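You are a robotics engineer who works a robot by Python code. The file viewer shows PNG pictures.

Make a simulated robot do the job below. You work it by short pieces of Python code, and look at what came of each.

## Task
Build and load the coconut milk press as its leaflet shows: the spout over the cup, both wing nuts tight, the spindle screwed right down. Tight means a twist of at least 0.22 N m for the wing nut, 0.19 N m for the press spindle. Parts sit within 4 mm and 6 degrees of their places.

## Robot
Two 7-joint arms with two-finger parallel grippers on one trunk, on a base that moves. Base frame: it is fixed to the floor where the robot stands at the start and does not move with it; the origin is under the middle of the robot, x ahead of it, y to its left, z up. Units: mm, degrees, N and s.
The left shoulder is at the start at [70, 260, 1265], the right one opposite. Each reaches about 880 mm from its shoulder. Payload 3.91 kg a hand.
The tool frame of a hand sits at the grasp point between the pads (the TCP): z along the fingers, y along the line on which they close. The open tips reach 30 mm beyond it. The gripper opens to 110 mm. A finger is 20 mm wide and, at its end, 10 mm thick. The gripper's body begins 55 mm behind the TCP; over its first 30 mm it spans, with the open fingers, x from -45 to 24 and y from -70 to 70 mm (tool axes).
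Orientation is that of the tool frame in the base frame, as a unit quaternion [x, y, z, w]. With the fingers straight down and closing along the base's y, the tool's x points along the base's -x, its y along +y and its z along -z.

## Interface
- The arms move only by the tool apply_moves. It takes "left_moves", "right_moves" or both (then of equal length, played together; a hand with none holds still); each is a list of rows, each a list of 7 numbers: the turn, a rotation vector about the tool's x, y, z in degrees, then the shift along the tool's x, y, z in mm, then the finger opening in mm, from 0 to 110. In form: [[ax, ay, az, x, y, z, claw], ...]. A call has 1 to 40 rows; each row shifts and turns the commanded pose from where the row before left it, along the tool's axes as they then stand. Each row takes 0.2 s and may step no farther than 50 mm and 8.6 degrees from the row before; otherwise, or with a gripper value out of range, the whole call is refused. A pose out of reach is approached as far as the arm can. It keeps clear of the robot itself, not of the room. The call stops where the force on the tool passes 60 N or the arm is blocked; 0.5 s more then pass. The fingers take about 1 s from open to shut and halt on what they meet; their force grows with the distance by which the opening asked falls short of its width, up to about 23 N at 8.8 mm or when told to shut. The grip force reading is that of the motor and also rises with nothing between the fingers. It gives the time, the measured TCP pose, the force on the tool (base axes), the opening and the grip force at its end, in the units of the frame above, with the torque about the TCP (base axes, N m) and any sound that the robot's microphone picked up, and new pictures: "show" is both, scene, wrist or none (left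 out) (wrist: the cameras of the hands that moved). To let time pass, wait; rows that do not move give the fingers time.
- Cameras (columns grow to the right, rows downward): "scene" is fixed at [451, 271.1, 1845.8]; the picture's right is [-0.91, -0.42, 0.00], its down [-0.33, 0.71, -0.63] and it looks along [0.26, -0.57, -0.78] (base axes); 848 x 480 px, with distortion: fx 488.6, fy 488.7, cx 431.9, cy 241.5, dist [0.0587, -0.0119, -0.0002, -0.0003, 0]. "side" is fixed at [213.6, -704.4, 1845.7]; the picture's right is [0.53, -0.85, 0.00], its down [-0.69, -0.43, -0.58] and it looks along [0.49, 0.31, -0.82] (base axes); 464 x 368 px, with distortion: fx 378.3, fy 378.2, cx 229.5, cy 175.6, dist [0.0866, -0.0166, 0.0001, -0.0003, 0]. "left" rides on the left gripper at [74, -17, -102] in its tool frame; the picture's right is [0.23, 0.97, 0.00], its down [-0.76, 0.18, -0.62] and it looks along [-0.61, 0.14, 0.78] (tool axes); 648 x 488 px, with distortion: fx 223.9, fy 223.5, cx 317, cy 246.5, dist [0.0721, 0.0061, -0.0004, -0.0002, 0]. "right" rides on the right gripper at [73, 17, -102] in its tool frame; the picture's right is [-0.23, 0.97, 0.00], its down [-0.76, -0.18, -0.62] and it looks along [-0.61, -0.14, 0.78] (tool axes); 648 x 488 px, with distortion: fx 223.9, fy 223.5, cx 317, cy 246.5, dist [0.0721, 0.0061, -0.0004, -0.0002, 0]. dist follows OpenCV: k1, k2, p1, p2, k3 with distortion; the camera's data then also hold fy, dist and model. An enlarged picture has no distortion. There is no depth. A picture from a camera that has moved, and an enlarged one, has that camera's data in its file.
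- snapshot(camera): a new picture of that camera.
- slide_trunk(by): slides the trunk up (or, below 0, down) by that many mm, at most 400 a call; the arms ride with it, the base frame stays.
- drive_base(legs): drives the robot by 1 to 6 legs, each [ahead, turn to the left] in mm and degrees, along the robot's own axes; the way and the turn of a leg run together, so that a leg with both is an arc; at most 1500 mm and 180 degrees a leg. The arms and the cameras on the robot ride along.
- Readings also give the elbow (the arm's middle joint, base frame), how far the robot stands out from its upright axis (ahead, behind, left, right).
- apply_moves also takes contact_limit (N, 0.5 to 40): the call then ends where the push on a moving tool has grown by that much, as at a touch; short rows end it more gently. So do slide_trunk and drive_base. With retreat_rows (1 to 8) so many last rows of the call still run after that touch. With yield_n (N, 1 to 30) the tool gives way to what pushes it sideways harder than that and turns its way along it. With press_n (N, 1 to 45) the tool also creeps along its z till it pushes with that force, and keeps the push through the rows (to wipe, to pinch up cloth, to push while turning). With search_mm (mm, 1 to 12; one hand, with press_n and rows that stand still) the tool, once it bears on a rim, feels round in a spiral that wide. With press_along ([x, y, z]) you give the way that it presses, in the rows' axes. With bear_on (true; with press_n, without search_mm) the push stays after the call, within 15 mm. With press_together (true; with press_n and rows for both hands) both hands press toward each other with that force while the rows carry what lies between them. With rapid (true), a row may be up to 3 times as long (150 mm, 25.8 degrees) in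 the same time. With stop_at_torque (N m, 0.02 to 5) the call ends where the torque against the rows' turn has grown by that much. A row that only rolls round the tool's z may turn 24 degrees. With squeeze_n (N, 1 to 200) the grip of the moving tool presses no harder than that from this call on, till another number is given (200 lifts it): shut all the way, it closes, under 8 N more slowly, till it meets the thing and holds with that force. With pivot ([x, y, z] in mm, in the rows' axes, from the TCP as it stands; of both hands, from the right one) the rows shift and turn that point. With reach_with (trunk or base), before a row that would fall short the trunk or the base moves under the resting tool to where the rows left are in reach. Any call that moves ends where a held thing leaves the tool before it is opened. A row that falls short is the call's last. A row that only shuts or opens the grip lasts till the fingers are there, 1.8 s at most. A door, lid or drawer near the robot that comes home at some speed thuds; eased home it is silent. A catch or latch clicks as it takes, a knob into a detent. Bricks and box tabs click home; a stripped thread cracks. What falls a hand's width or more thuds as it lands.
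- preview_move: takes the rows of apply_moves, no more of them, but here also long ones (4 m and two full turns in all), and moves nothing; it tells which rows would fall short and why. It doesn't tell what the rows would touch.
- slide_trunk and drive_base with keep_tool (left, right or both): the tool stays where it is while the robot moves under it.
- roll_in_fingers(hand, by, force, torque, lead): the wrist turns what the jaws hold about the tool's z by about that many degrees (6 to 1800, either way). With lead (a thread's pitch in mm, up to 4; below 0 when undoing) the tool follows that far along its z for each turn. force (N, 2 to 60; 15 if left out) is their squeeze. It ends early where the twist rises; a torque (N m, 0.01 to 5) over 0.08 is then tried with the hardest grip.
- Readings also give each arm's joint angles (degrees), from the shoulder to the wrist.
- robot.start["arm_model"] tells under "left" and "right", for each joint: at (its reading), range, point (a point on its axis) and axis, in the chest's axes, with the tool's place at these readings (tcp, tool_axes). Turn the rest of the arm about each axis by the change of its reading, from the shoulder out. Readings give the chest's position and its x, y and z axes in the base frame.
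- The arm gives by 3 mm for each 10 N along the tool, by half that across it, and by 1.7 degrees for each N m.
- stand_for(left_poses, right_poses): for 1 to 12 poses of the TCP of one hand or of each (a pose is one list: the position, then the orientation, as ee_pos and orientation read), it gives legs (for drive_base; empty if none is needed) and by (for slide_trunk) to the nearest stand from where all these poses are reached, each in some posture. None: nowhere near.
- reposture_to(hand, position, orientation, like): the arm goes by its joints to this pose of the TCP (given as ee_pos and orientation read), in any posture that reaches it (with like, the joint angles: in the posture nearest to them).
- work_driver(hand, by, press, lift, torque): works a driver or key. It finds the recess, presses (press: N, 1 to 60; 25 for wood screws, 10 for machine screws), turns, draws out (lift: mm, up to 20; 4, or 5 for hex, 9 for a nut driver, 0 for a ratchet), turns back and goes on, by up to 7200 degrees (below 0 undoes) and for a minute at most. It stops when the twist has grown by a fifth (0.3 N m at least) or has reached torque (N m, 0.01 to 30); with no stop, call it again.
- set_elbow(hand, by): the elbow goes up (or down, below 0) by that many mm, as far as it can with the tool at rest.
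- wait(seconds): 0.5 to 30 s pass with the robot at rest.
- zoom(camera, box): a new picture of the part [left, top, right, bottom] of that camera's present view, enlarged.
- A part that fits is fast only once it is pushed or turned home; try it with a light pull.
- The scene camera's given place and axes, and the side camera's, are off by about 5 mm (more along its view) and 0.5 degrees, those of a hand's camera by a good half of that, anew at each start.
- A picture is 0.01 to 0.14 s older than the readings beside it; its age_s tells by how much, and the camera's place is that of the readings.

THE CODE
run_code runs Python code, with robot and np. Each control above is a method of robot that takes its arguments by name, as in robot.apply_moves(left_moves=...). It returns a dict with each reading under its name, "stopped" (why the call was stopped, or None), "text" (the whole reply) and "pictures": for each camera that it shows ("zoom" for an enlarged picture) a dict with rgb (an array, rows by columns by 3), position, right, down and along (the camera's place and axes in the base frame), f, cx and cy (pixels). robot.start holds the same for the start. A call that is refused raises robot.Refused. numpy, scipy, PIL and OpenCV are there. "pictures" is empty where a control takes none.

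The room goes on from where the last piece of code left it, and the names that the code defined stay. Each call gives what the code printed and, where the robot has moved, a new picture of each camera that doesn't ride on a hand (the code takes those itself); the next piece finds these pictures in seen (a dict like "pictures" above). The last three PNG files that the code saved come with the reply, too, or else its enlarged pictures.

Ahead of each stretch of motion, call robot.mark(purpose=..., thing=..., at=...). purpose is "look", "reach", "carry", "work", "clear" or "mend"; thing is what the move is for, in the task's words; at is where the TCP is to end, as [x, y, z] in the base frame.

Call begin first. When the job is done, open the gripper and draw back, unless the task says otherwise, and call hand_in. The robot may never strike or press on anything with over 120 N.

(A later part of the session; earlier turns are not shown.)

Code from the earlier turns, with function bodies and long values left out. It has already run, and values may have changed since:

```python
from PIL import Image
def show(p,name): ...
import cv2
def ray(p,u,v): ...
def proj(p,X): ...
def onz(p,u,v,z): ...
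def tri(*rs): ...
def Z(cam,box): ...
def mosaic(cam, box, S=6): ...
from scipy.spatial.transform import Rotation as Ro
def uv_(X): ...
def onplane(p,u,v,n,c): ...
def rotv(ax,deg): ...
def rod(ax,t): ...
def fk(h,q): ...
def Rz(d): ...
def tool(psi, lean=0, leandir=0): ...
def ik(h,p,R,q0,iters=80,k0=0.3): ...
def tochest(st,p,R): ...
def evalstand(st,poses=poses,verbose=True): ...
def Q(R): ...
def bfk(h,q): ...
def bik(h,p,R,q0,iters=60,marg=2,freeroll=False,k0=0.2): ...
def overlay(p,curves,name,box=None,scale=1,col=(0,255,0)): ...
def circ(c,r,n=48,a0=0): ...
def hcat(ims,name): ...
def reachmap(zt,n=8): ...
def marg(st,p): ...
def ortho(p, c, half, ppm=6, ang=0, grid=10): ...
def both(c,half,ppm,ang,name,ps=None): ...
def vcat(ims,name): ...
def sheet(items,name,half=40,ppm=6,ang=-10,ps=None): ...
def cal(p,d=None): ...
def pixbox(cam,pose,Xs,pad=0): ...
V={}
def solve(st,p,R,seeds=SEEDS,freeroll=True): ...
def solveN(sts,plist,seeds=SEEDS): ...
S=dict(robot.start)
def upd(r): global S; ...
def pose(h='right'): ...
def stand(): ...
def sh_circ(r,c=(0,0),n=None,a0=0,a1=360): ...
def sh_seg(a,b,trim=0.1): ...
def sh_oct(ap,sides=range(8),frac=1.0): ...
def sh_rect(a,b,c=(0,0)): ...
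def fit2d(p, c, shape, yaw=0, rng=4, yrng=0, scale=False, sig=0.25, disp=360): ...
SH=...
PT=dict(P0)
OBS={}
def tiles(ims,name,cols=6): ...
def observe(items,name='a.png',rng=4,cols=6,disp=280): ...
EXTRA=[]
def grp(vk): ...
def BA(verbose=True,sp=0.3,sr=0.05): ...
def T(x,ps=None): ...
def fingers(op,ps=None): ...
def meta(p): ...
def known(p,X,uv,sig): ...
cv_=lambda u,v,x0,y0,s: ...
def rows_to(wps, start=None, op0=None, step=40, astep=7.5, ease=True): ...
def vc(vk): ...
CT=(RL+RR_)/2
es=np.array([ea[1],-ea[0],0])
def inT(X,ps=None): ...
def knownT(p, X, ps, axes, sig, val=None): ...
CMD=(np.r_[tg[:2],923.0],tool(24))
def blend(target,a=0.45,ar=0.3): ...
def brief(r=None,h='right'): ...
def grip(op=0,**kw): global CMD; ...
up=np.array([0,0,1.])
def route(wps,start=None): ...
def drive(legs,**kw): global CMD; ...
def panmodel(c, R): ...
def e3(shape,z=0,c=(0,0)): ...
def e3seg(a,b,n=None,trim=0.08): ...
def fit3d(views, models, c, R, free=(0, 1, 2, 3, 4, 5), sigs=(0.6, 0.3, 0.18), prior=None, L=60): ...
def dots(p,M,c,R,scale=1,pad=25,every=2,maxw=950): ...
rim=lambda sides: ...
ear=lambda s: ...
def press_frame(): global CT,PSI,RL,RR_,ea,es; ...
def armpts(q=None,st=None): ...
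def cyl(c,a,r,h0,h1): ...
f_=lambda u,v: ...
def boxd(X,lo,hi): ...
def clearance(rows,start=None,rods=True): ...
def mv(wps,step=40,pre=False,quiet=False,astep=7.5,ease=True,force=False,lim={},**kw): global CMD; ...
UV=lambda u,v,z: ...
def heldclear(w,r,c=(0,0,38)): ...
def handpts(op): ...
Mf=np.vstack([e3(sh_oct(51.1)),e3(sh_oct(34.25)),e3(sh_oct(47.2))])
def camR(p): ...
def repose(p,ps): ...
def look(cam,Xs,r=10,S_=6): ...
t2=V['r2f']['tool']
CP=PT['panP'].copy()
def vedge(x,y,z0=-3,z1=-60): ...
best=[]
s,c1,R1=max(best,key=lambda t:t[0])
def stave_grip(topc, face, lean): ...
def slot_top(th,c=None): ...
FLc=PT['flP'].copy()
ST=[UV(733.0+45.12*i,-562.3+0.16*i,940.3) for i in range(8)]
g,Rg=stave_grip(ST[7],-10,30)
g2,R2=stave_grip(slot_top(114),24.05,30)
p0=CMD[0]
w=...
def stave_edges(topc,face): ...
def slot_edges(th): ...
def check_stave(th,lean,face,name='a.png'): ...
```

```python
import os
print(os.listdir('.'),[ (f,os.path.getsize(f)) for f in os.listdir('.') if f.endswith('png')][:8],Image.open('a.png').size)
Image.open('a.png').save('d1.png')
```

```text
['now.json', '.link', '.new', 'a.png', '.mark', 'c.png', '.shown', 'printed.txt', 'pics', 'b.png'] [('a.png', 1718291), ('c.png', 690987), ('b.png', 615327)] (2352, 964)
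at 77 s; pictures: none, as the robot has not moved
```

```python
def hcat(ims,name,maxw=1700):
    H=max(i.shape[0] for i in ims);o=np.hstack([np.pad(i,((0,H-i.shape[0]),(0,4),(0,0))) for i in ims]).astype(np.uint8)
    k=min(1,maxw/max(o.shape[:2]))
    if k<1:o=cv2.resize(o,None,fx=k,fy=k,interpolation=cv2.INTER_AREA)
    Image.fromarray(o).save(name)
hcat([np.array(Image.open('d1.png'))],'a.png',1900)
```

```text
at 77 s; pictures: a.png
```

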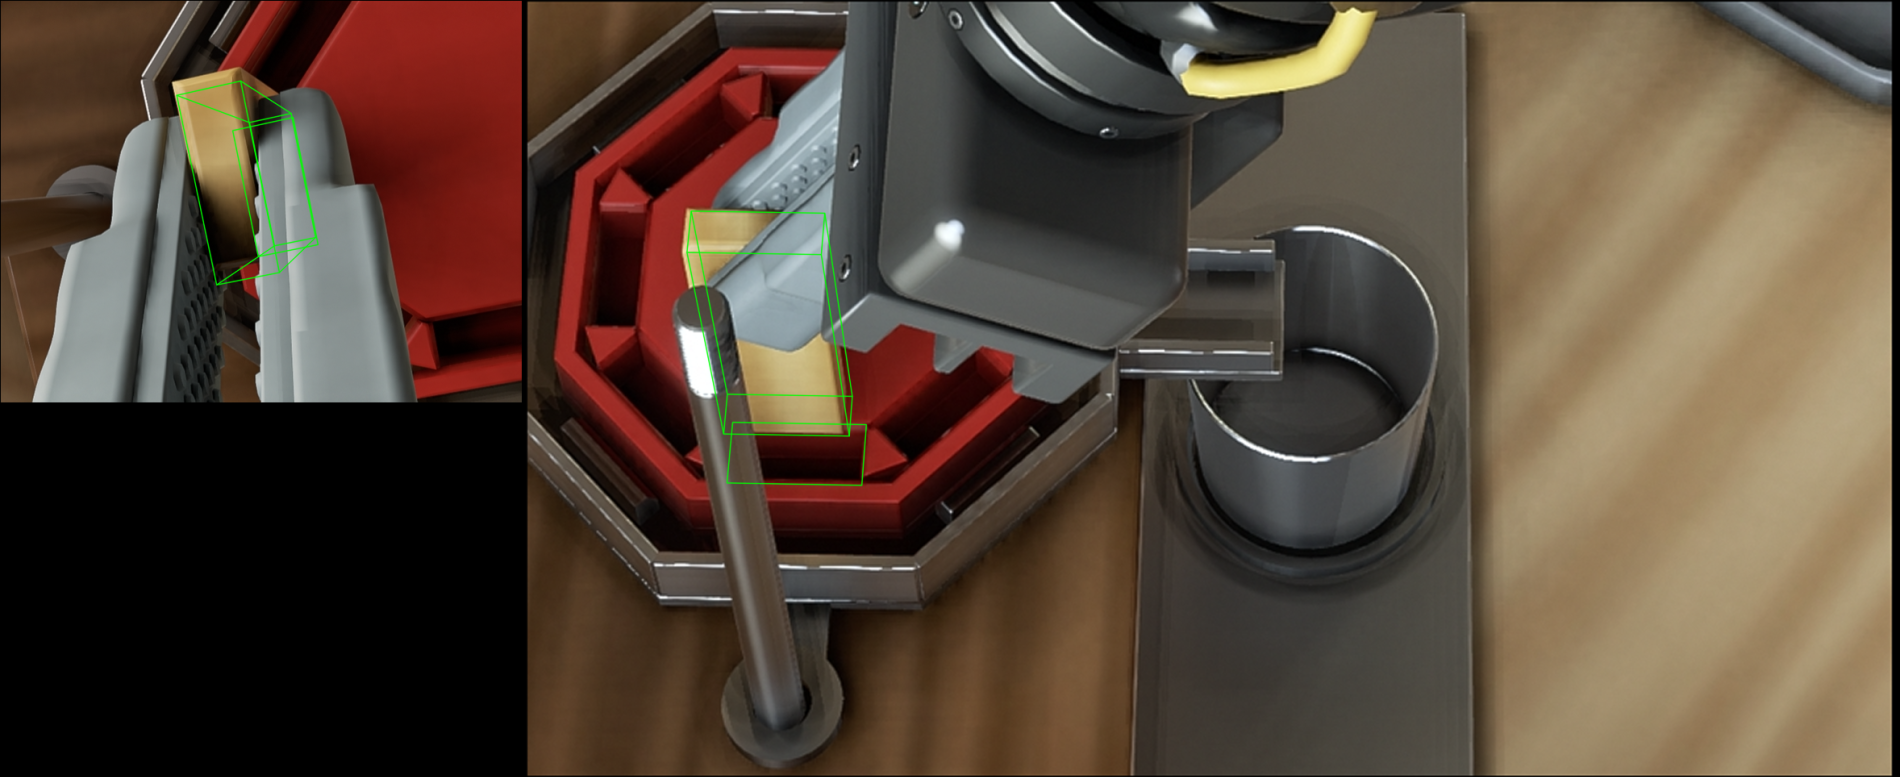

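```python
def settle(a=0.9):
    global CMD
    p=Z('right',[100,100,200,200]);p['cam']='right';pm,Rm=repose(p,pose())['tool']
    CMD=(CMD[0]+a*(pm-CMD[0]),Ro.from_rotvec(0.5*Ro.from_matrix(Rm@CMD[1].T).as_rotvec()).as_matrix()@CMD[1]);return pm,Rm
hd=lambda a:np.array([np.cos(np.radians(a)),np.sin(np.radians(a)),0])
settle()
g2c=g2-1.5*hd(24)
mv([(g2c+19*up,R2,0,4),(g2c-5*up,R2,0,4)],contact_limit=5,ease=False)
print('seat dz',pose()[0][2]-g2[2])
A,B=check_stave(114,30,24.05)
```

```text
near {'rods': (18, 1)}
t 79.6 | pos [ 694.8  -66.8 1020.6] psi 24.0 z [0.46, 0.198] | F [ 0.7 -0.3  0.3] M [ 0.05 -0.08 -0.03] | open 8.0 grip 23.1 | q [97, 10, -118, 103, -66, -29, 7] trunk 1340.8
    stops so far: 1 / stopped in row 8 (right hand): TOUCH
    err [-0.06  1.27  4.7 ] rot [-0.26 -0.15 -0.23]
seat dz -0.2992108450490605
stave top - slot [-1.33  0.29 -0.04]
at 80 s; pictures: scene, side, a.png
```

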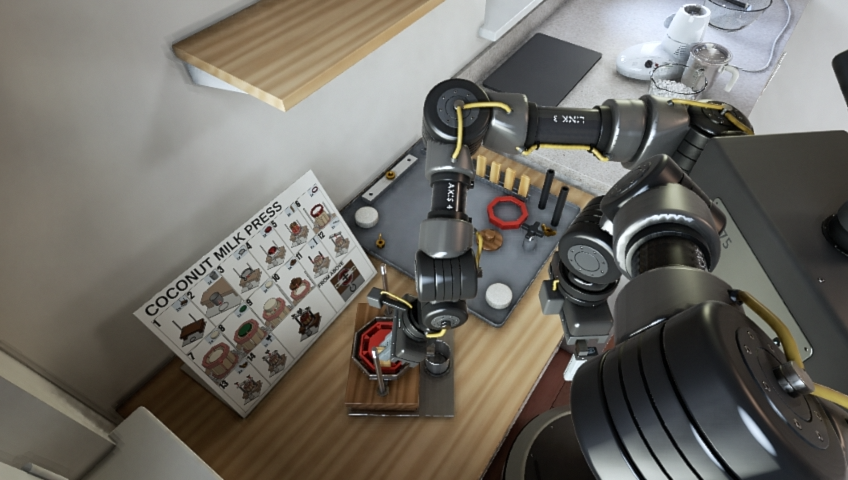

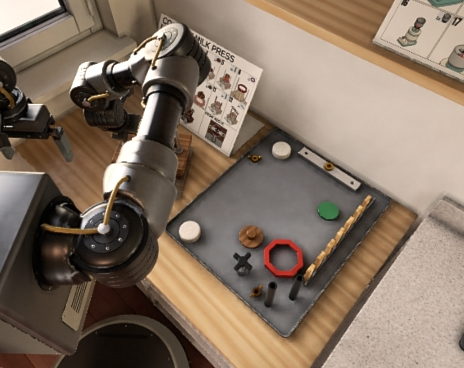

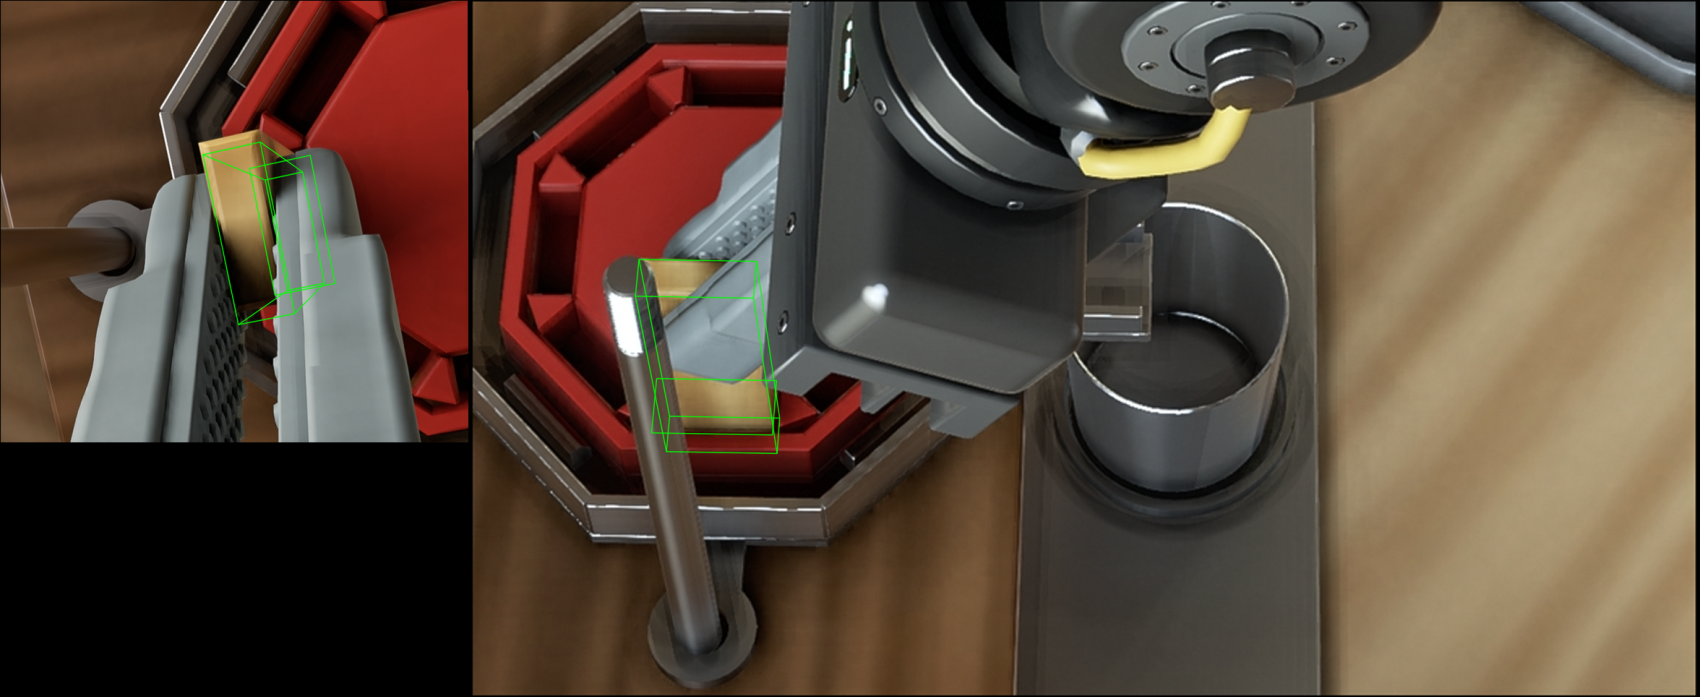

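```python
shS=np.vstack([sh_rect(11.5,3.25),sh_seg((12.5,-4),(12.5,4)),sh_seg((12,4.3),(-12,4.3))])
def see_stave(i):
    B=look('right',[ST[i]],18);X,_,_,s,o=fit2d(cal(B),ST[i],shS,-10,rng=2.4,disp=320,sig=0.2)
    print('stave',i+1,'seen off by (u,v)',uv_(X-ST[i])[:2],'score %.2f'%s);return X,o,B
robot.mark(purpose='clear',thing='stave',at=(CMD[0]+45*es+35*up).tolist())
grip(18)
g,Rg=stave_grip(ST[6],-10,30)
robot.mark(purpose='reach',thing='stave',at=g.tolist())
p0=CMD[0]
mv([(p0+18*es+24*up,R2,18,30),(p0+55*es+36*up,R2,18),(np.array([680,-270,1052.]),tool(15,30,15),22),(g+[-15,45,62],Rg,22),(g+34*up,Rg,22)],step=45)
settle();X,o,B=see_stave(6)
A=look('scene',[FLc+35*up],65);hcat([o,A['rgb']],'a.png')
```

```text
t 81.0 | pos [ 693.   -65.7 1021.5] psi 24.5 z [0.458, 0.202] | F [-0.5  0.5 -0.1] M [ 0.02 -0.04 -0.01] | open 17.9 grip 0.2 | q [97, 10, -118, 103, -66, -29, 6] trunk 1340.8
    right_mean force: [0.13, 0.14, 0.0] / stops so far: 1
   near {'shelf': (36, 8), 'rods': (22, 1)}
t 86.1 | pos [ 875.7 -724.3  983.5] psi -9.8 z [0.489, -0.087] | F [-0.7  0.2 -0.3] M [-0.02 -0.03 -0.02] | open 22.0 grip 0.1 | q [92, 88, -120, 80, -37, -11, -60] trunk 1338.3
    stops so far: 1
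    err [-0.98  2.06 -0.95] rot [-0.06  0.23  0.12]
stave 7 seen off by (u,v) [-0.17  0.38] score 1.52
at 86 s; pictures: scene, side, a.png
```

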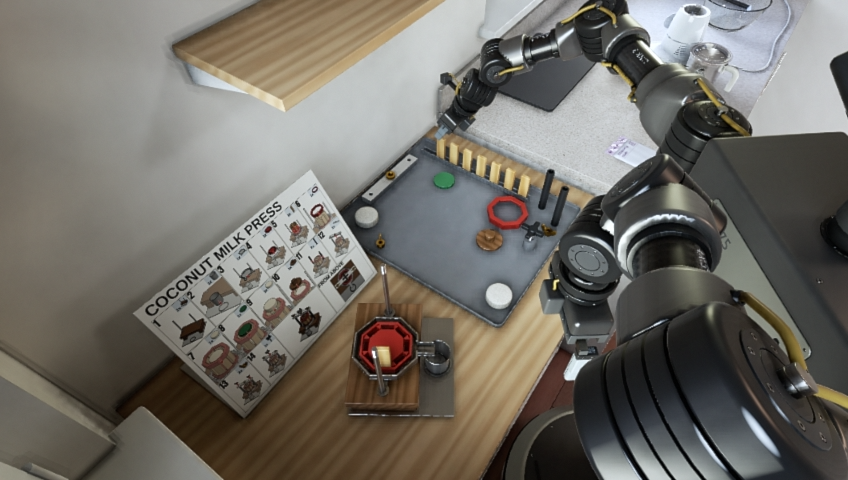

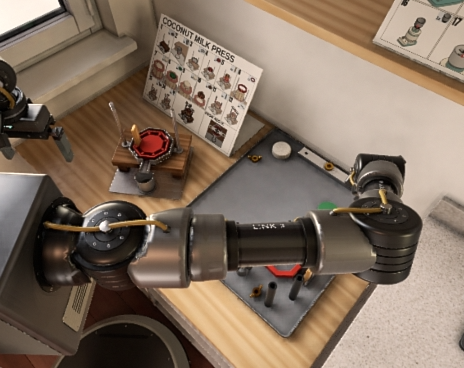

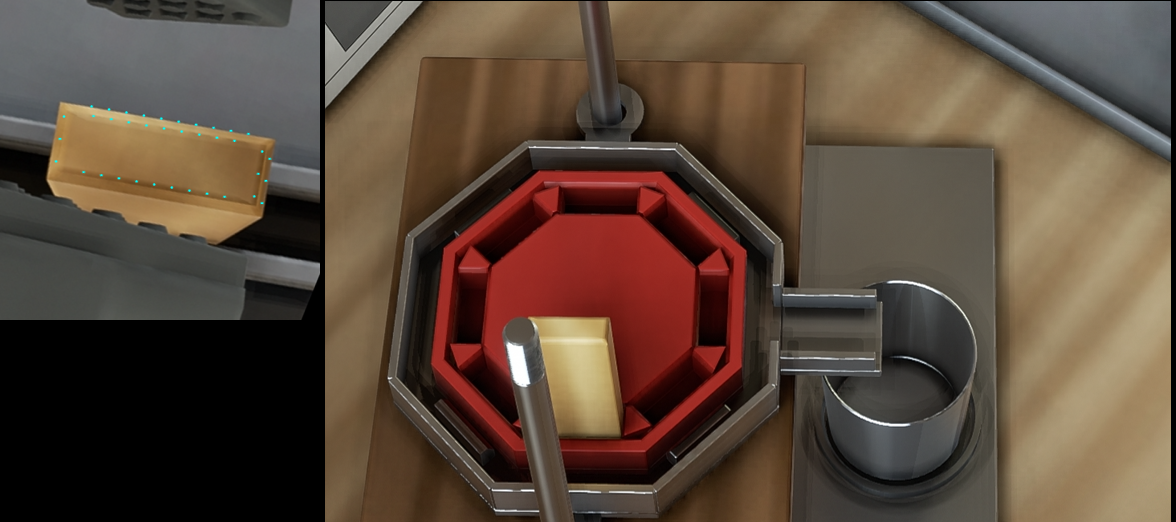

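```python
def take(X,lean,face=-10):
    global HOLD
    g,Rg=stave_grip(X,face,lean)
    mv([(g+10*up,Rg,20),(g,Rg,20,6)],step=20,quiet=True)
    e1=pose()[0]-g
    grip(0,squeeze_n=200);pm,Rm=settle(0.5)
    e=(e1+2*(pm-g))/3*0.7
    HOLD=np.array([-e@hd(face),-e[2]]);print('held off by (along, up)',HOLD)
    assert 6.5<S['right_opening']<9.5
def seat(th,face,lean):
    g2,R2=stave_grip(slot_top(th),face,lean);return g2-HOLD[0]*hd(face)-HOLD[1]*up,R2
def insert(th,face,lean):
    g2,R2=seat(th,face,lean);pm,Rm=settle();print('hover off',pm-g2)
    mv([(g2+18*up,R2,0,5),(g2-4*up,R2,0,4)],contact_limit=5,ease=False)
    dz=pose()[0][2]-g2[2];print('seat dz %.1f'%dz);return dz
take(X,30)
g2,R2=seat(-66,24.05,30)
robot.mark(purpose='carry',thing='stave',at=g2.tolist())
p0=CMD[0]
w=[(p0+26*up,Rg,0,14),(p0+[-8,35,60],Rg,0),(np.array([680,-290,1052.]),tool(15,30,15),0),(g2+66*es+[0,0,36],R2,0),(g2+26*up,R2,0,30)]
print('stave to rods',heldclear(w,14,c=(20,0,50)))
mv(w,step=45)
dz=insert(-66,24.05,30)
A=look('scene',[FLc+35*up],65);show(A,'a.png')
```

```text
t 88.3 | pos [ 875.6 -726.1  951.1] psi -10.4 z [0.496, -0.088] | F [ 0.8 -0.4  0.9] M [-0.03 -0.03  0.  ] | open 8.1 grip 23.1 | q [84, 85, -122, 77, -27, -9, -56] trunk 1345.0
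    right_mean force: [-0.06, -0.18, 0.41] / stops so far: 1
held off by (along, up) [ 0.1  -0.39]
stave to rods 25.77993261777676
   near {'shelf': (38, 14), 'rods': (19, 21)}
t 93.0 | pos [ 729.7 -142.8 1048. ] psi 24.2 z [0.455, 0.2] | F [ 0.1 -0.2 -0.6] M [ 0.02 -0.02 -0.01] | open 8.1 grip 22.7 | q [99, 24, -116, 112, -66, -30, 0] trunk 1342.7
    stops so far: 1
    err [ 0.46 -0.93  0.71] rot [-0.26  0.08  0.03]
hover off [ 0.38 -0.4  26.65]
   near {'rods': (18, 2)}
t 94.5 | pos [ 728.9 -140.7 1033.9] psi 24.0 z [0.454, 0.199] | F [ 0.6 -0.7  0.1] M [-0.01 -0.04  0.02] | open 8.1 grip 23.4 | q [97, 24, -116, 110, -65, -31, -1] trunk 1342.6
    stops so far: 1 / stopped in row 5 (right hand): TOUCH
    err [-0.34  1.17 16.61] rot [-0.26  0.23 -0.1 ]
seat dz 12.6
at 95 s; pictures: scene, side, a.png
```

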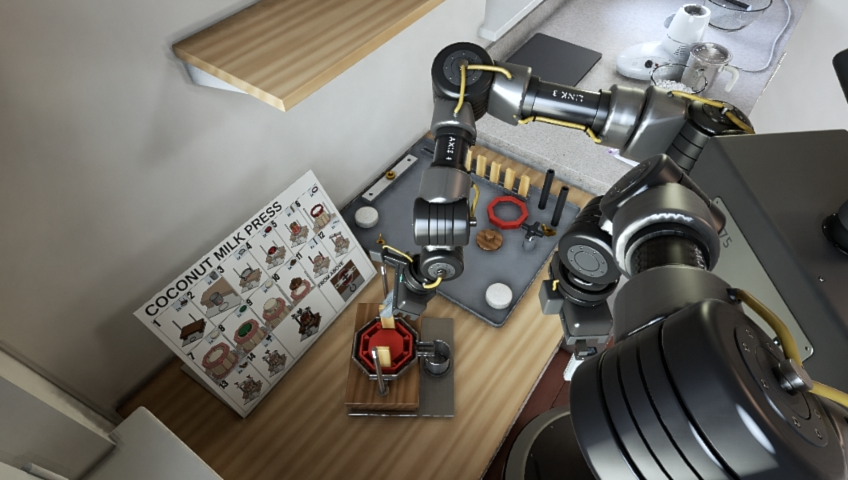

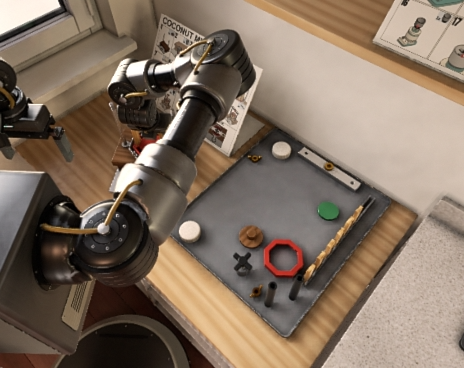

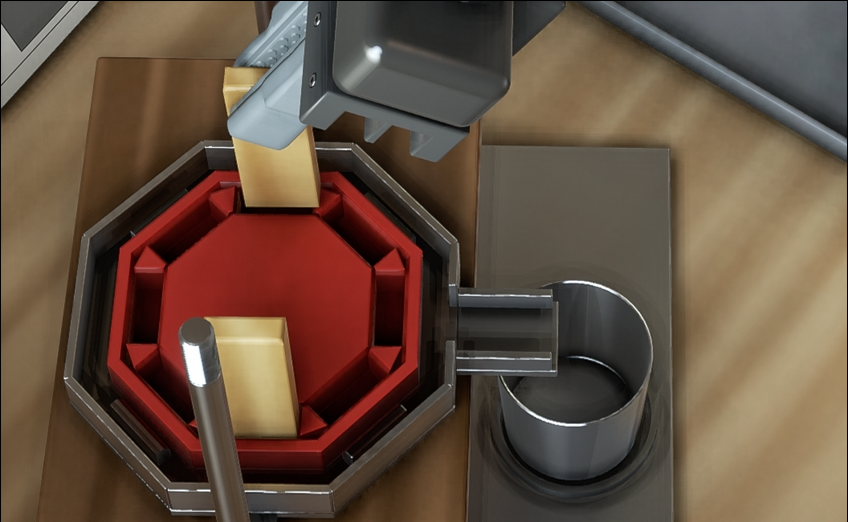

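```python
c=slot_top(-66);A=cal(look('scene',[c-66*up,c+10*up],25))
pm,Rm=settle(0.3);g_,R_=stave_grip(np.zeros(3),24.05,30);tc=T((-g_)@R_,(pm,Rm));print(tc-c)
uv=proj(A,c-66*up);im1=overlay(A,[],None,box=[uv[0]-75,uv[1]-55,uv[0]+75,uv[1]+45],scale=5.5)
im2=overlay(A,stave_edges(tc,24.05)+slot_edges(-66),None,box=[uv[0]-75,uv[1]-55,uv[0]+75,uv[1]+45],scale=5.5)
hcat([im1,im2],'a.png')
ci=FLc+40.7*hd(-66);o=ortho(vc('r11'),ci,20,16,24.05,grid=5);o2=ortho(vc('r11'),FLc+40.7*hd(69),20,16,24.05+135,grid=5);hcat([o,o2],'b.png')
```

```text
[-0.08  0.81 13.98]
at 95 s; pictures: a.png, b.png
```

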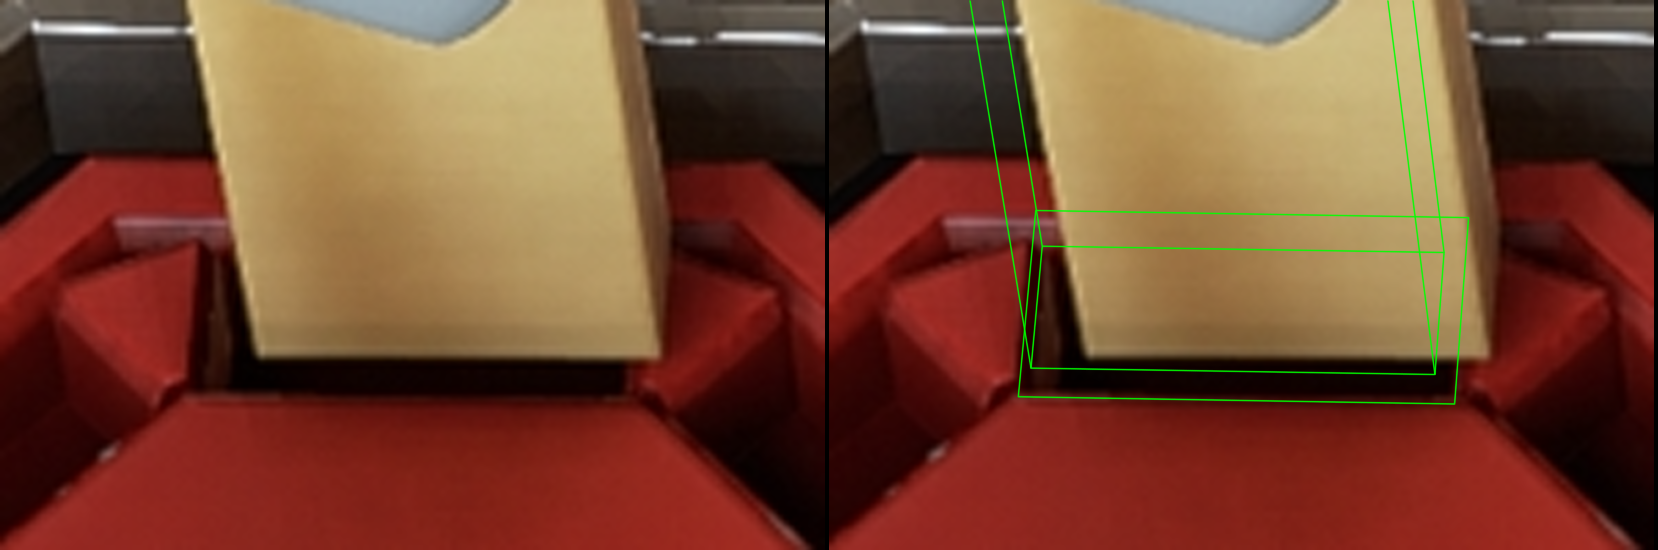

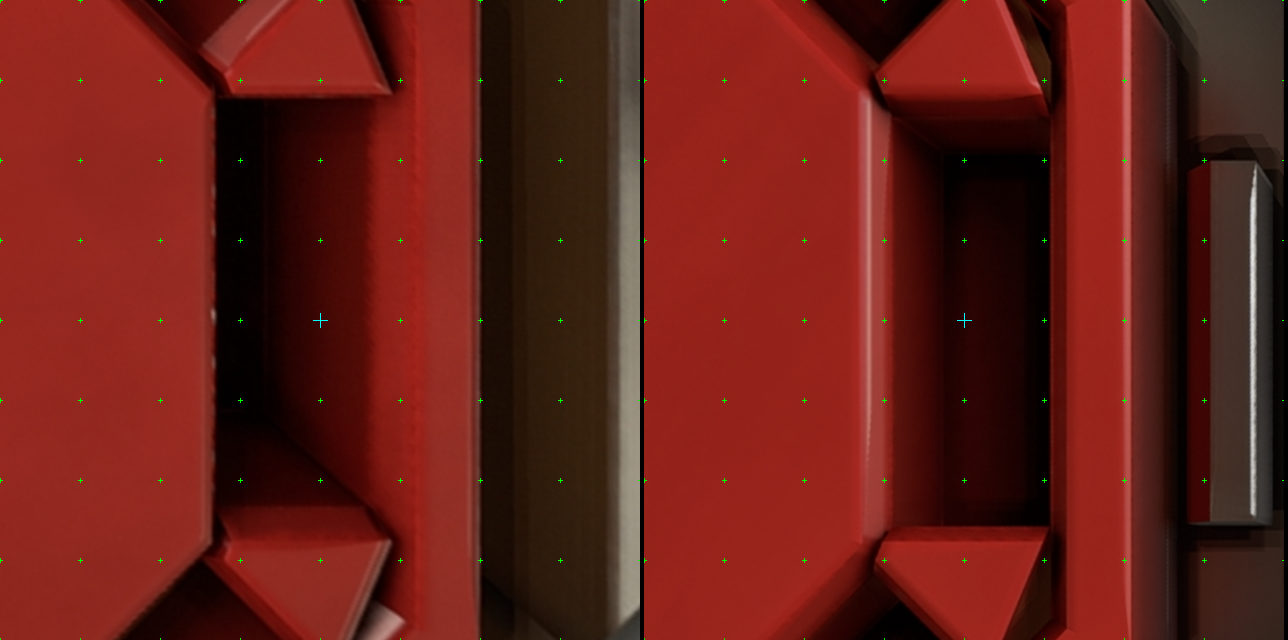

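```python
B=look('right',[tc],25);hcat([overlay(cal(B),stave_edges(T((-g_)@R_,B['tool']),24.05),None,scale=1.3)],'b.png')
p0=CMD[0]+2.8*hd(24)
mv([(p0+1*up,R2,0,5),(np.r_[p0[:2],g2[2]-4],R2,0,4)],contact_limit=5,ease=False)
print('seat dz',pose()[0][2]-g2[2])
A=look('scene',[FLc+35*up],65);show(A,'a.png')
```

```text
near {'rods': (15, 1)}
t 96.5 | pos [ 730.2 -139.1 1020.8] psi 23.9 z [0.461, 0.208] | F [-0.4 -0.5 -0.3] M [ 0.01 -0.02  0.01] | open 8.1 grip 22.9 | q [96, 24, -117, 109, -64, -33, -3] trunk 1342.7
    stops so far: 1 / stopped in row 6 (right hand): TOUCH
    err [-1.5   0.99  3.51] rot [ 0.33 -0.28 -0.07]
seat dz -0.4850657918532306
at 96 s; pictures: scene, side, b.png, a.png
```

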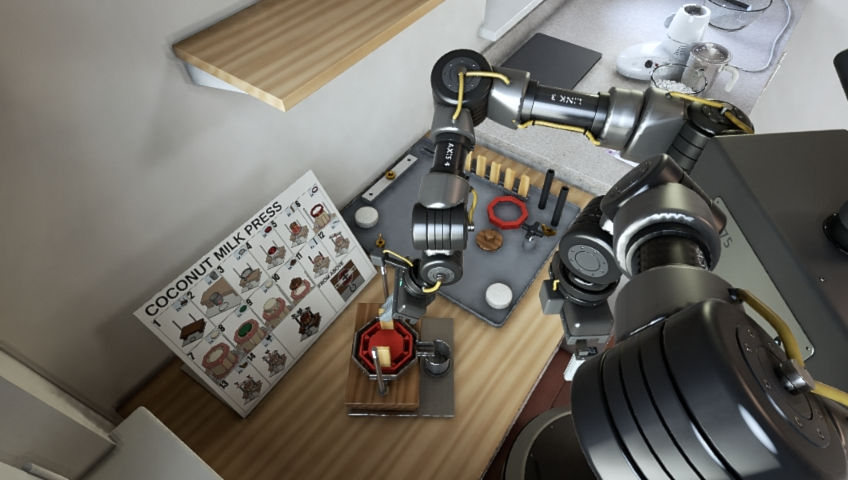

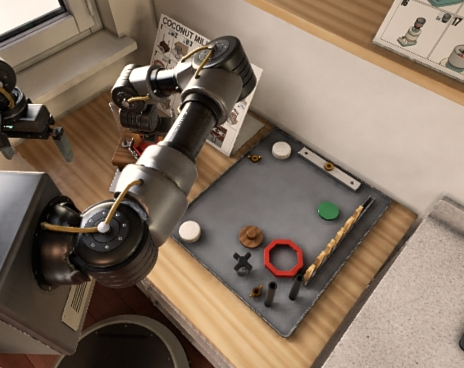

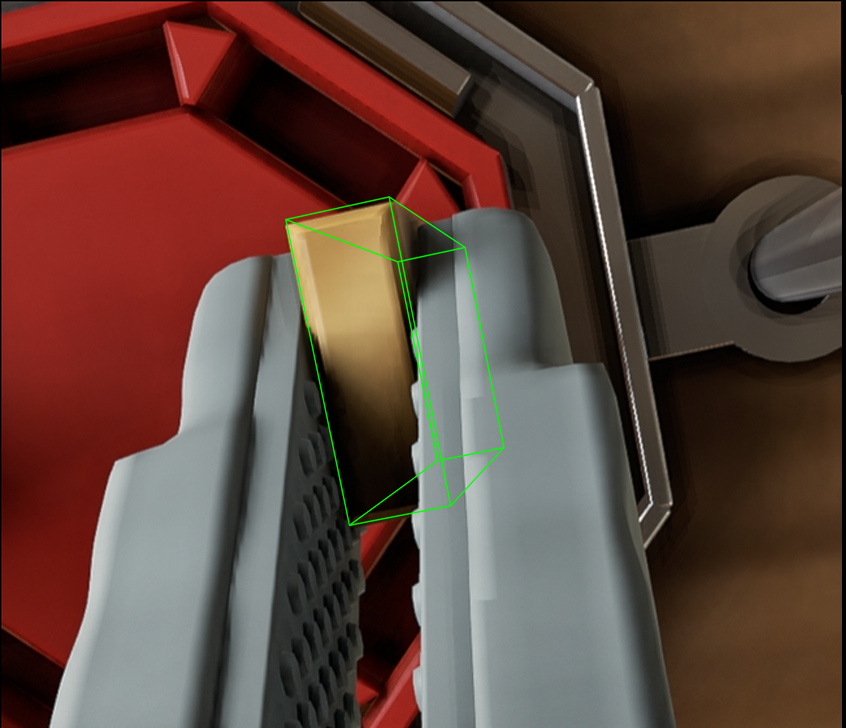

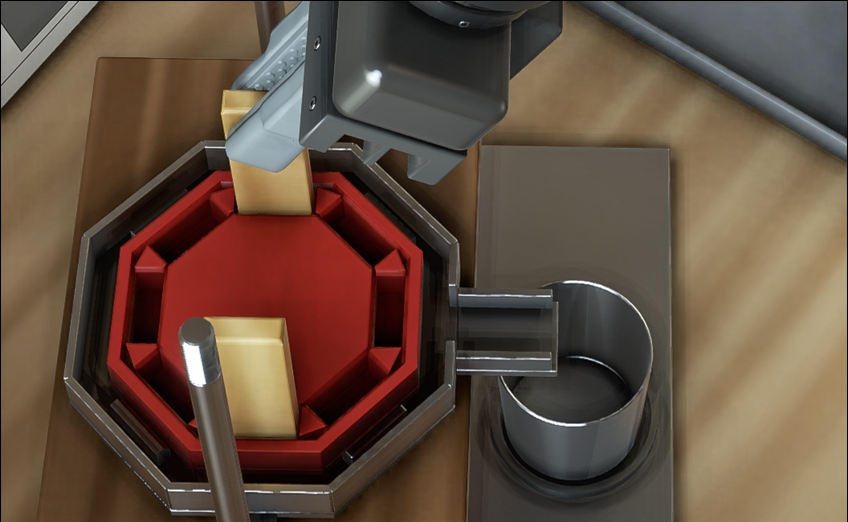

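```python
def sh_tri():
    o=[]
    for k in range(8):
        R_=Rz(45*k)[:2,:2]
        for s in(1,-1):
            a=sh_seg((36.5,14.0*s),(44.8,14.0*s));o.append(np.c_[a[:,:2]@R_.T,a[:,2:]@R_.T])
    return np.vstack(o)
shF=np.vstack([SH['floor'][0],sh_tri()])
def see_floor(B=None):
    B=B or look('right',circ(FLc,56,8),4);X,y,_,s,o=fit2d(cal(B),FLc,shF,24.05,rng=3.6,yrng=0.6,disp=480,sig=0.22);print('floor seen off by',(X-FLc)[:2],'yaw %.2f score %.2f'%(y,s));return X,o,B
X,o1,_=see_floor(B);X,o2,B2=see_floor();hcat([o1,o2],'a.png')
pl=[]
for i in range(6): 
    g,Rg=stave_grip(ST[i],-10,0);pl+=[(g,Rg),(g+60*up,Rg)]
for th,f in [(24,-66),(69,-21),(-21,69),(159,69),(249,-21),(204,-66)]:
    g,Rg=stave_grip(slot_top(th),f,0);pl+=[(g,Rg)]
st=stand();sts=[(st[0],st[1],h,z) for h in(16,18,20,22,24,28.8) for z in (1345,1380)]
print(' st1,h st2,h ... st6,h | slots')
for s_,row in zip(sts,solveN(sts,pl)): print(s_[2:],np.round(row).astype(int).tolist())
```

```text
floor seen off by [0.89 0.79] yaw 24.97 score 0.93
floor seen off by [1.56 1.16] yaw 24.24 score 1.69
 st1,h st2,h ... st6,h | slots
(16, 1345) [18, 7, 17, 8, 17, 9, 17, 10, 16, 11, 21, 12, 6, 4, 14, 15, 16, 16]
(16, 1380) [23, 13, 22, 13, 21, 14, 20, 14, 20, 14, 14, 16, 4, 2, 13, 15, 16, 16]
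(18, 1345) [19, 0, 18, 7, 17, 9, 17, 10, 16, 11, 18, 11, 11, 9, 15, 16, 17, 17]
(18, 1380) [25, 14, 23, 14, 22, 14, 21, 14, 20, 14, 22, 15, 9, 7, 15, 16, 16, 16]
(20, 1345) [0, 0, 19, 7, 18, 8, 17, 9, 17, 10, 17, 11, 14, 13, 15, 17, 17, 17]
(20, 1380) [27, 0, 25, 14, 23, 14, 21, 14, 20, 14, 23, 14, 14, 12, 15, 16, 17, 17]
(22, 1345) [0, 0, 20, 0, 18, 8, 17, 9, 17, 10, 17, 10, 14, 15, 15, 17, 17, 17]
(22, 1380) [0, 0, 26, 0, 24, 14, 22, 14, 21, 14, 22, 14, 14, 15, 16, 17, 17, 17]
(24, 1345) [0, 0, 0, 0, 20, 0, 18, 8, 17, 9, 17, 10, 14, 15, 16, 17, 17, 17]
(24, 1380) [0, 0, 28, 0, 26, 15, 23, 14, 22, 14, 21, 14, 15, 15, 16, 17, 17, 17]
(28.8, 1345) [0, 0, 0, 0, 0, 0, 21, 0, 19, 8, 18, 9, 15, 16, 16, 17, 17, 17]
(28.8, 1380) [0, 0, 0, 0, 0, 0, 27, 0, 24, 15, 22, 14, 15, 16, 16, 17, 17, 17]
at 96 s; pictures: a.png
```

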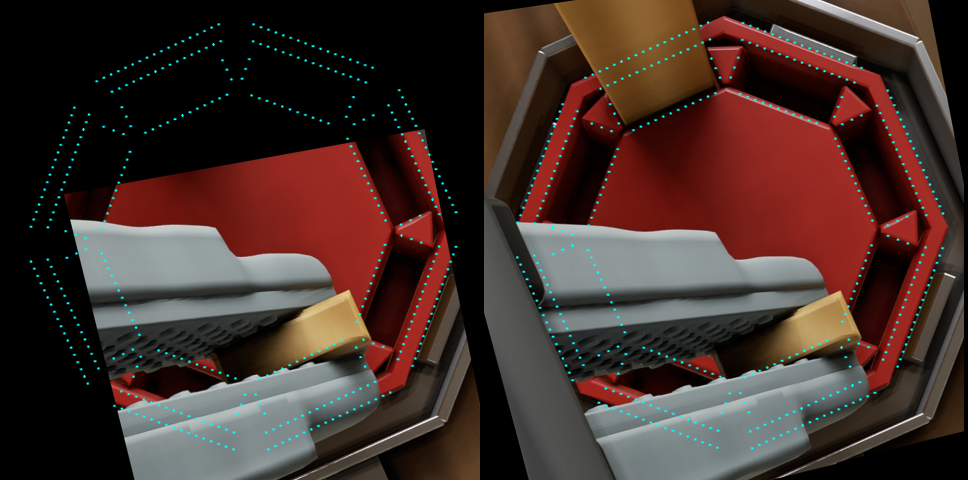

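```python
V['r13']=B2;OBS['r13','flP']=proj(cal(B2),X)
zold=PT['flP'][2]
EXTRA[:2]=[known(V['r2f'],T([[10,55.6,30],[-10,55.6,30]],t2),[cv_(112,160,200,120,3),cv_(116,652,200,120,3)],0.9),
 known(V['r2g'],T([[10,-55.6,30],[-10,-55.6,30]],t2),[cv_(1228-844,118,280,30,3),cv_(1441-844,518,280,30,3)],0.9)]
BA(False,sp=0.5,sr=0.05);print('without touch',PT['flP'],PT['panP'])
EXTRA.append(lambda C,P:(P['panP'][2]-945.8)/0.8)
BA(True,sp=0.5,sr=0.05);press_frame()
```

```text
scene [-1.33  2.94  5.56 -0.08  0.08 -0.02] +- [1.37 1.42 1.34 0.07 0.07 0.06]
side [-1.01  0.76  7.2   0.1  -0.06  0.05] +- [1.54 1.49 1.24 0.07 0.08 0.07]
right [ 1.91  2.23 -7.12 -0.18  0.07  0.03] +- [0.26 0.49 0.75 0.08 0.07 0.07]
rms 0.10041524121310773 big: {}
views {'r0': [-0.29, -0.03, 0.22, 0.0, -0.03, 0.03], 'r11': [0.58, 0.38, 0.06, -0.01, 0.01, 0.0], 'r13': [0.02, 0.31, 0.04, -0.01, 0.0, -0.0], 'r2': [0.11, 0.17, -0.56, 0.0, 0.01, 0.03], 'r3': [0.09, 0.07, 0.43, -0.01, -0.0, -0.02], 'r6': [-0.16, 0.16, -0.13, -0.0, 0.02, -0.05], 'r8': [0.6, -0.72, -0.04, 0.01, 0.01, 0.02], 'r9': [-0.63, -0.2, -0.07, 0.01, -0.02, -0.01]}
without touch [725.42 -98.87 947.01] [725.93 -98.87 944.5 ]
scene [-1.35  2.46  5.25 -0.09  0.08 -0.02] +- [1.37 1.35 1.32 0.07 0.07 0.06]
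side [-0.73  0.51  6.84  0.11 -0.07  0.05] +- [1.52 1.48 1.2  0.07 0.08 0.07]
right [ 1.94  2.39 -7.51 -0.19  0.07  0.02] +- [0.26 0.47 0.67 0.08 0.07 0.07]
rms 0.1015874038440313 big: {}
views {'r0': [-0.29, 0.02, 0.25, 0.0, -0.03, 0.03], 'r11': [0.57, 0.49, 0.07, -0.01, 0.01, 0.0], 'r13': [-0.08, 0.19, 0.01, -0.01, -0.0, -0.0], 'r2': [0.08, 0.19, -0.59, 0.0, 0.01, 0.03], 'r3': [0.07, 0.12, 0.41, -0.01, -0.0, -0.02], 'r6': [-0.17, 0.2, -0.16, -0.0, 0.02, -0.05], 'r8': [0.56, -0.62, -0.03, 0.01, 0.01, 0.01], 'r9': [-0.65, -0.16, -0.05, 0.01, -0.02, -0.01]}
floor [ 684.71 -391.26  881.52] +- [0.31 0.32 0.66] 5
hoop [ 639.6  -605.28  881.38] +- [0.44 0.41 0.73] 5
cup [ 568.6  -449.64  915.31] +- [0.33 0.32 0.66] 5
slvA [ 563.91 -671.74  993.09] +- [0.51 0.46 0.68] 4
slvB [ 515.69 -627.82  993.1 ] +- [0.49 0.44 0.68] 3
nutA [ 894.62 -371.85  875.18] +- [0.47 0.45 0.68] 2
nutB [ 522.39 -589.02  875.17] +- [0.45 0.42 0.68] 3
green [ 842.09 -648.66  871.49] +- [0.56 0.53 0.83] 2
earL [ 862.02 -415.58  867.03] +- [0.41 0.41 0.7 ] 3
earR [ 832.13 -583.01  867.03] +- [0.49 0.47 0.71] 2
bar_nut [ 979.89 -587.76  889.02] +- [0.58 0.59 0.8 ] 3
bar_hL [ 996.1  -504.31  880.73] +- [0.57 0.56 0.81] 3
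bar_hR [ 963.54 -671.09  880.7 ] +- [0.65 0.63 0.82] 2
rodL_top [ 692.19  -20.56 1101.45] +- [0.52 0.53 0.67] 3
rodR_top [ 761.24 -176.13 1101.46] +- [0.42 0.43 0.67] 4
pan [ 847.09 -499.26  882.8 ] +- [0.42 0.43 0.71] 3
eL8 [ 692.66  -19.76 1113.47] +- [0.49 0.51 0.7 ] 3
eR8 [ 760.63 -175.75 1113.45] +- [0.46 0.45 0.7 ] 2
panP [725.92 -98.85 945.17] +- [0.43 0.45 0.62] 2
flP [725.44 -98.86 947.58] +- [0.38 0.42 0.66] 4
at 96 s; pictures: none, as the robot has not moved
```

```python
TIP=30.6;FLc=PT['flP'].copy();CP=PT['panP'].copy()
ST=[UV(732.9+45.0*i,-562.0+0.12*i,943.0) for i in range(8)]
def stave_grip(topc,face,lean):
    R=tool(face,lean,face);tip=topc-(19 if lean==0 else 18)*up+(0 if lean==0 else 3)*hd(face)
    return tip-R[:,2]*30,R
def fetch(i,first):
    g,Rg=stave_grip(ST[i],-10,0)
    robot.mark(purpose='reach',thing='stave',at=g.tolist())
    mv(first+[(g+[-8,45,60],Rg,20),(g+34*up,Rg,20)],step=45)
    settle();X,o,B=see_stave(i);return X,o
def bring(th,face):
    g2,R2=seat(th,face,0);robot.mark(purpose='carry',thing='stave',at=g2.tolist())
    p0,Rg=CMD;mid=np.array([672,-275,1100.]);Rm=tool(-10+0.6*(face+10))
    w=[(p0+26*up,Rg,0,14),(p0+[-12,40,70],Rg,0),(mid,Rm,0)]
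    if abs(th)<100: w.append((np.array([683,-150,1114.]),R2,0))
    w+=[(np.r_[g2[:2],1114],R2,0),(g2+26*up,R2,0,30)]
    print('stave to rods',heldclear(w,14,c=(0,0,20)))
    mv(w,step=45)
robot.mark(purpose='clear',thing='stave',at=(CMD[0]+45*es+35*up).tolist())
grip(18);p0,R0=CMD
X,o=fetch(5,[(p0+18*es+24*up,R0,18,30),(p0+55*es+36*up,R0,18),(np.array([680,-290,1052.]),tool(10,20,10),20)])
take(X,0);bring(69,-21+0.05)
settle();Xf,o2,B=see_floor()
tc=T([HOLD[0],0,11-HOLD[1]],B['tool']);c=slot_top(69,Xf);print('top - slot',tc-c)
B1=look('right',[tc,tc-85*up],14)
hcat([o,o2,overlay(cal(B1),stave_edges(tc,-21),None)],'a.png')
```

```text
t 97.2 | pos [ 730.3 -139.2 1020.5] psi 23.7 z [0.461, 0.208] | F [-0.3  0.4 -0.2] M [-0.01  0.    0.03] | open 18.0 grip 0.0 | q [95, 24, -117, 109, -64, -34, -3] trunk 1342.7
    right_mean force: [-0.2, -0.25, 0.37] / stops so far: 1
   near {'shelf': (37, 5), 'rods': (23, 1)}
t 101.1 | pos [ 844.9 -719.7  989.3] psi -9.8 z [0.002, 0.002] | F [ 0.3  0.  -0.2] M [ 0.   -0.01 -0.03] | open 19.8 grip 0.0 | q [96, 72, -128, 54, -65, 20, -66] trunk 1340.9
    stops so far: 1
    err [0.3  0.98 1.3 ] rot [ 0.1  -0.12  0.24]
stave 6 seen off by (u,v) [-1.17  0.53] score 1.67
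t 103.1 | pos [ 844.7 -720.9  954.4] psi -9.9 z [-0.004, 0.0] | F [-0.3 -0.2  1.2] M [0.02 0.   0.  ] | open 8.2 grip 23.5 | q [89, 71, -127, 52, -58, 22, -64] trunk 1339.8
    right_mean force: [-0.07, -0.07, -0.12] / stops so far: 1
held off by (along, up) [-0.8  -0.22]
stave to rods 44.31079217238495
   near {'shelf': (39, 13), 'rods': (29, 24)}
t 108.4 | pos [ 742.6  -60.6 1051.5] psi -20.9 z [-0.004, 0.003] | F [ 0.9  0.3 -0.2] M [0.05 0.   0.  ] | open 8.2 grip 22.4 | q [100, 7, -119, 69, -67, 19, 23] trunk 1342.3
    stops so far: 1
    err [1.83 0.55 0.69] rot [0.15 0.2  0.08]
floor seen off by [-0.52  0.18] yaw 23.92 score 1.81
top - slot [ 2.13 -0.42 25.92]
at 108 s; pictures: scene, side, a.png
```

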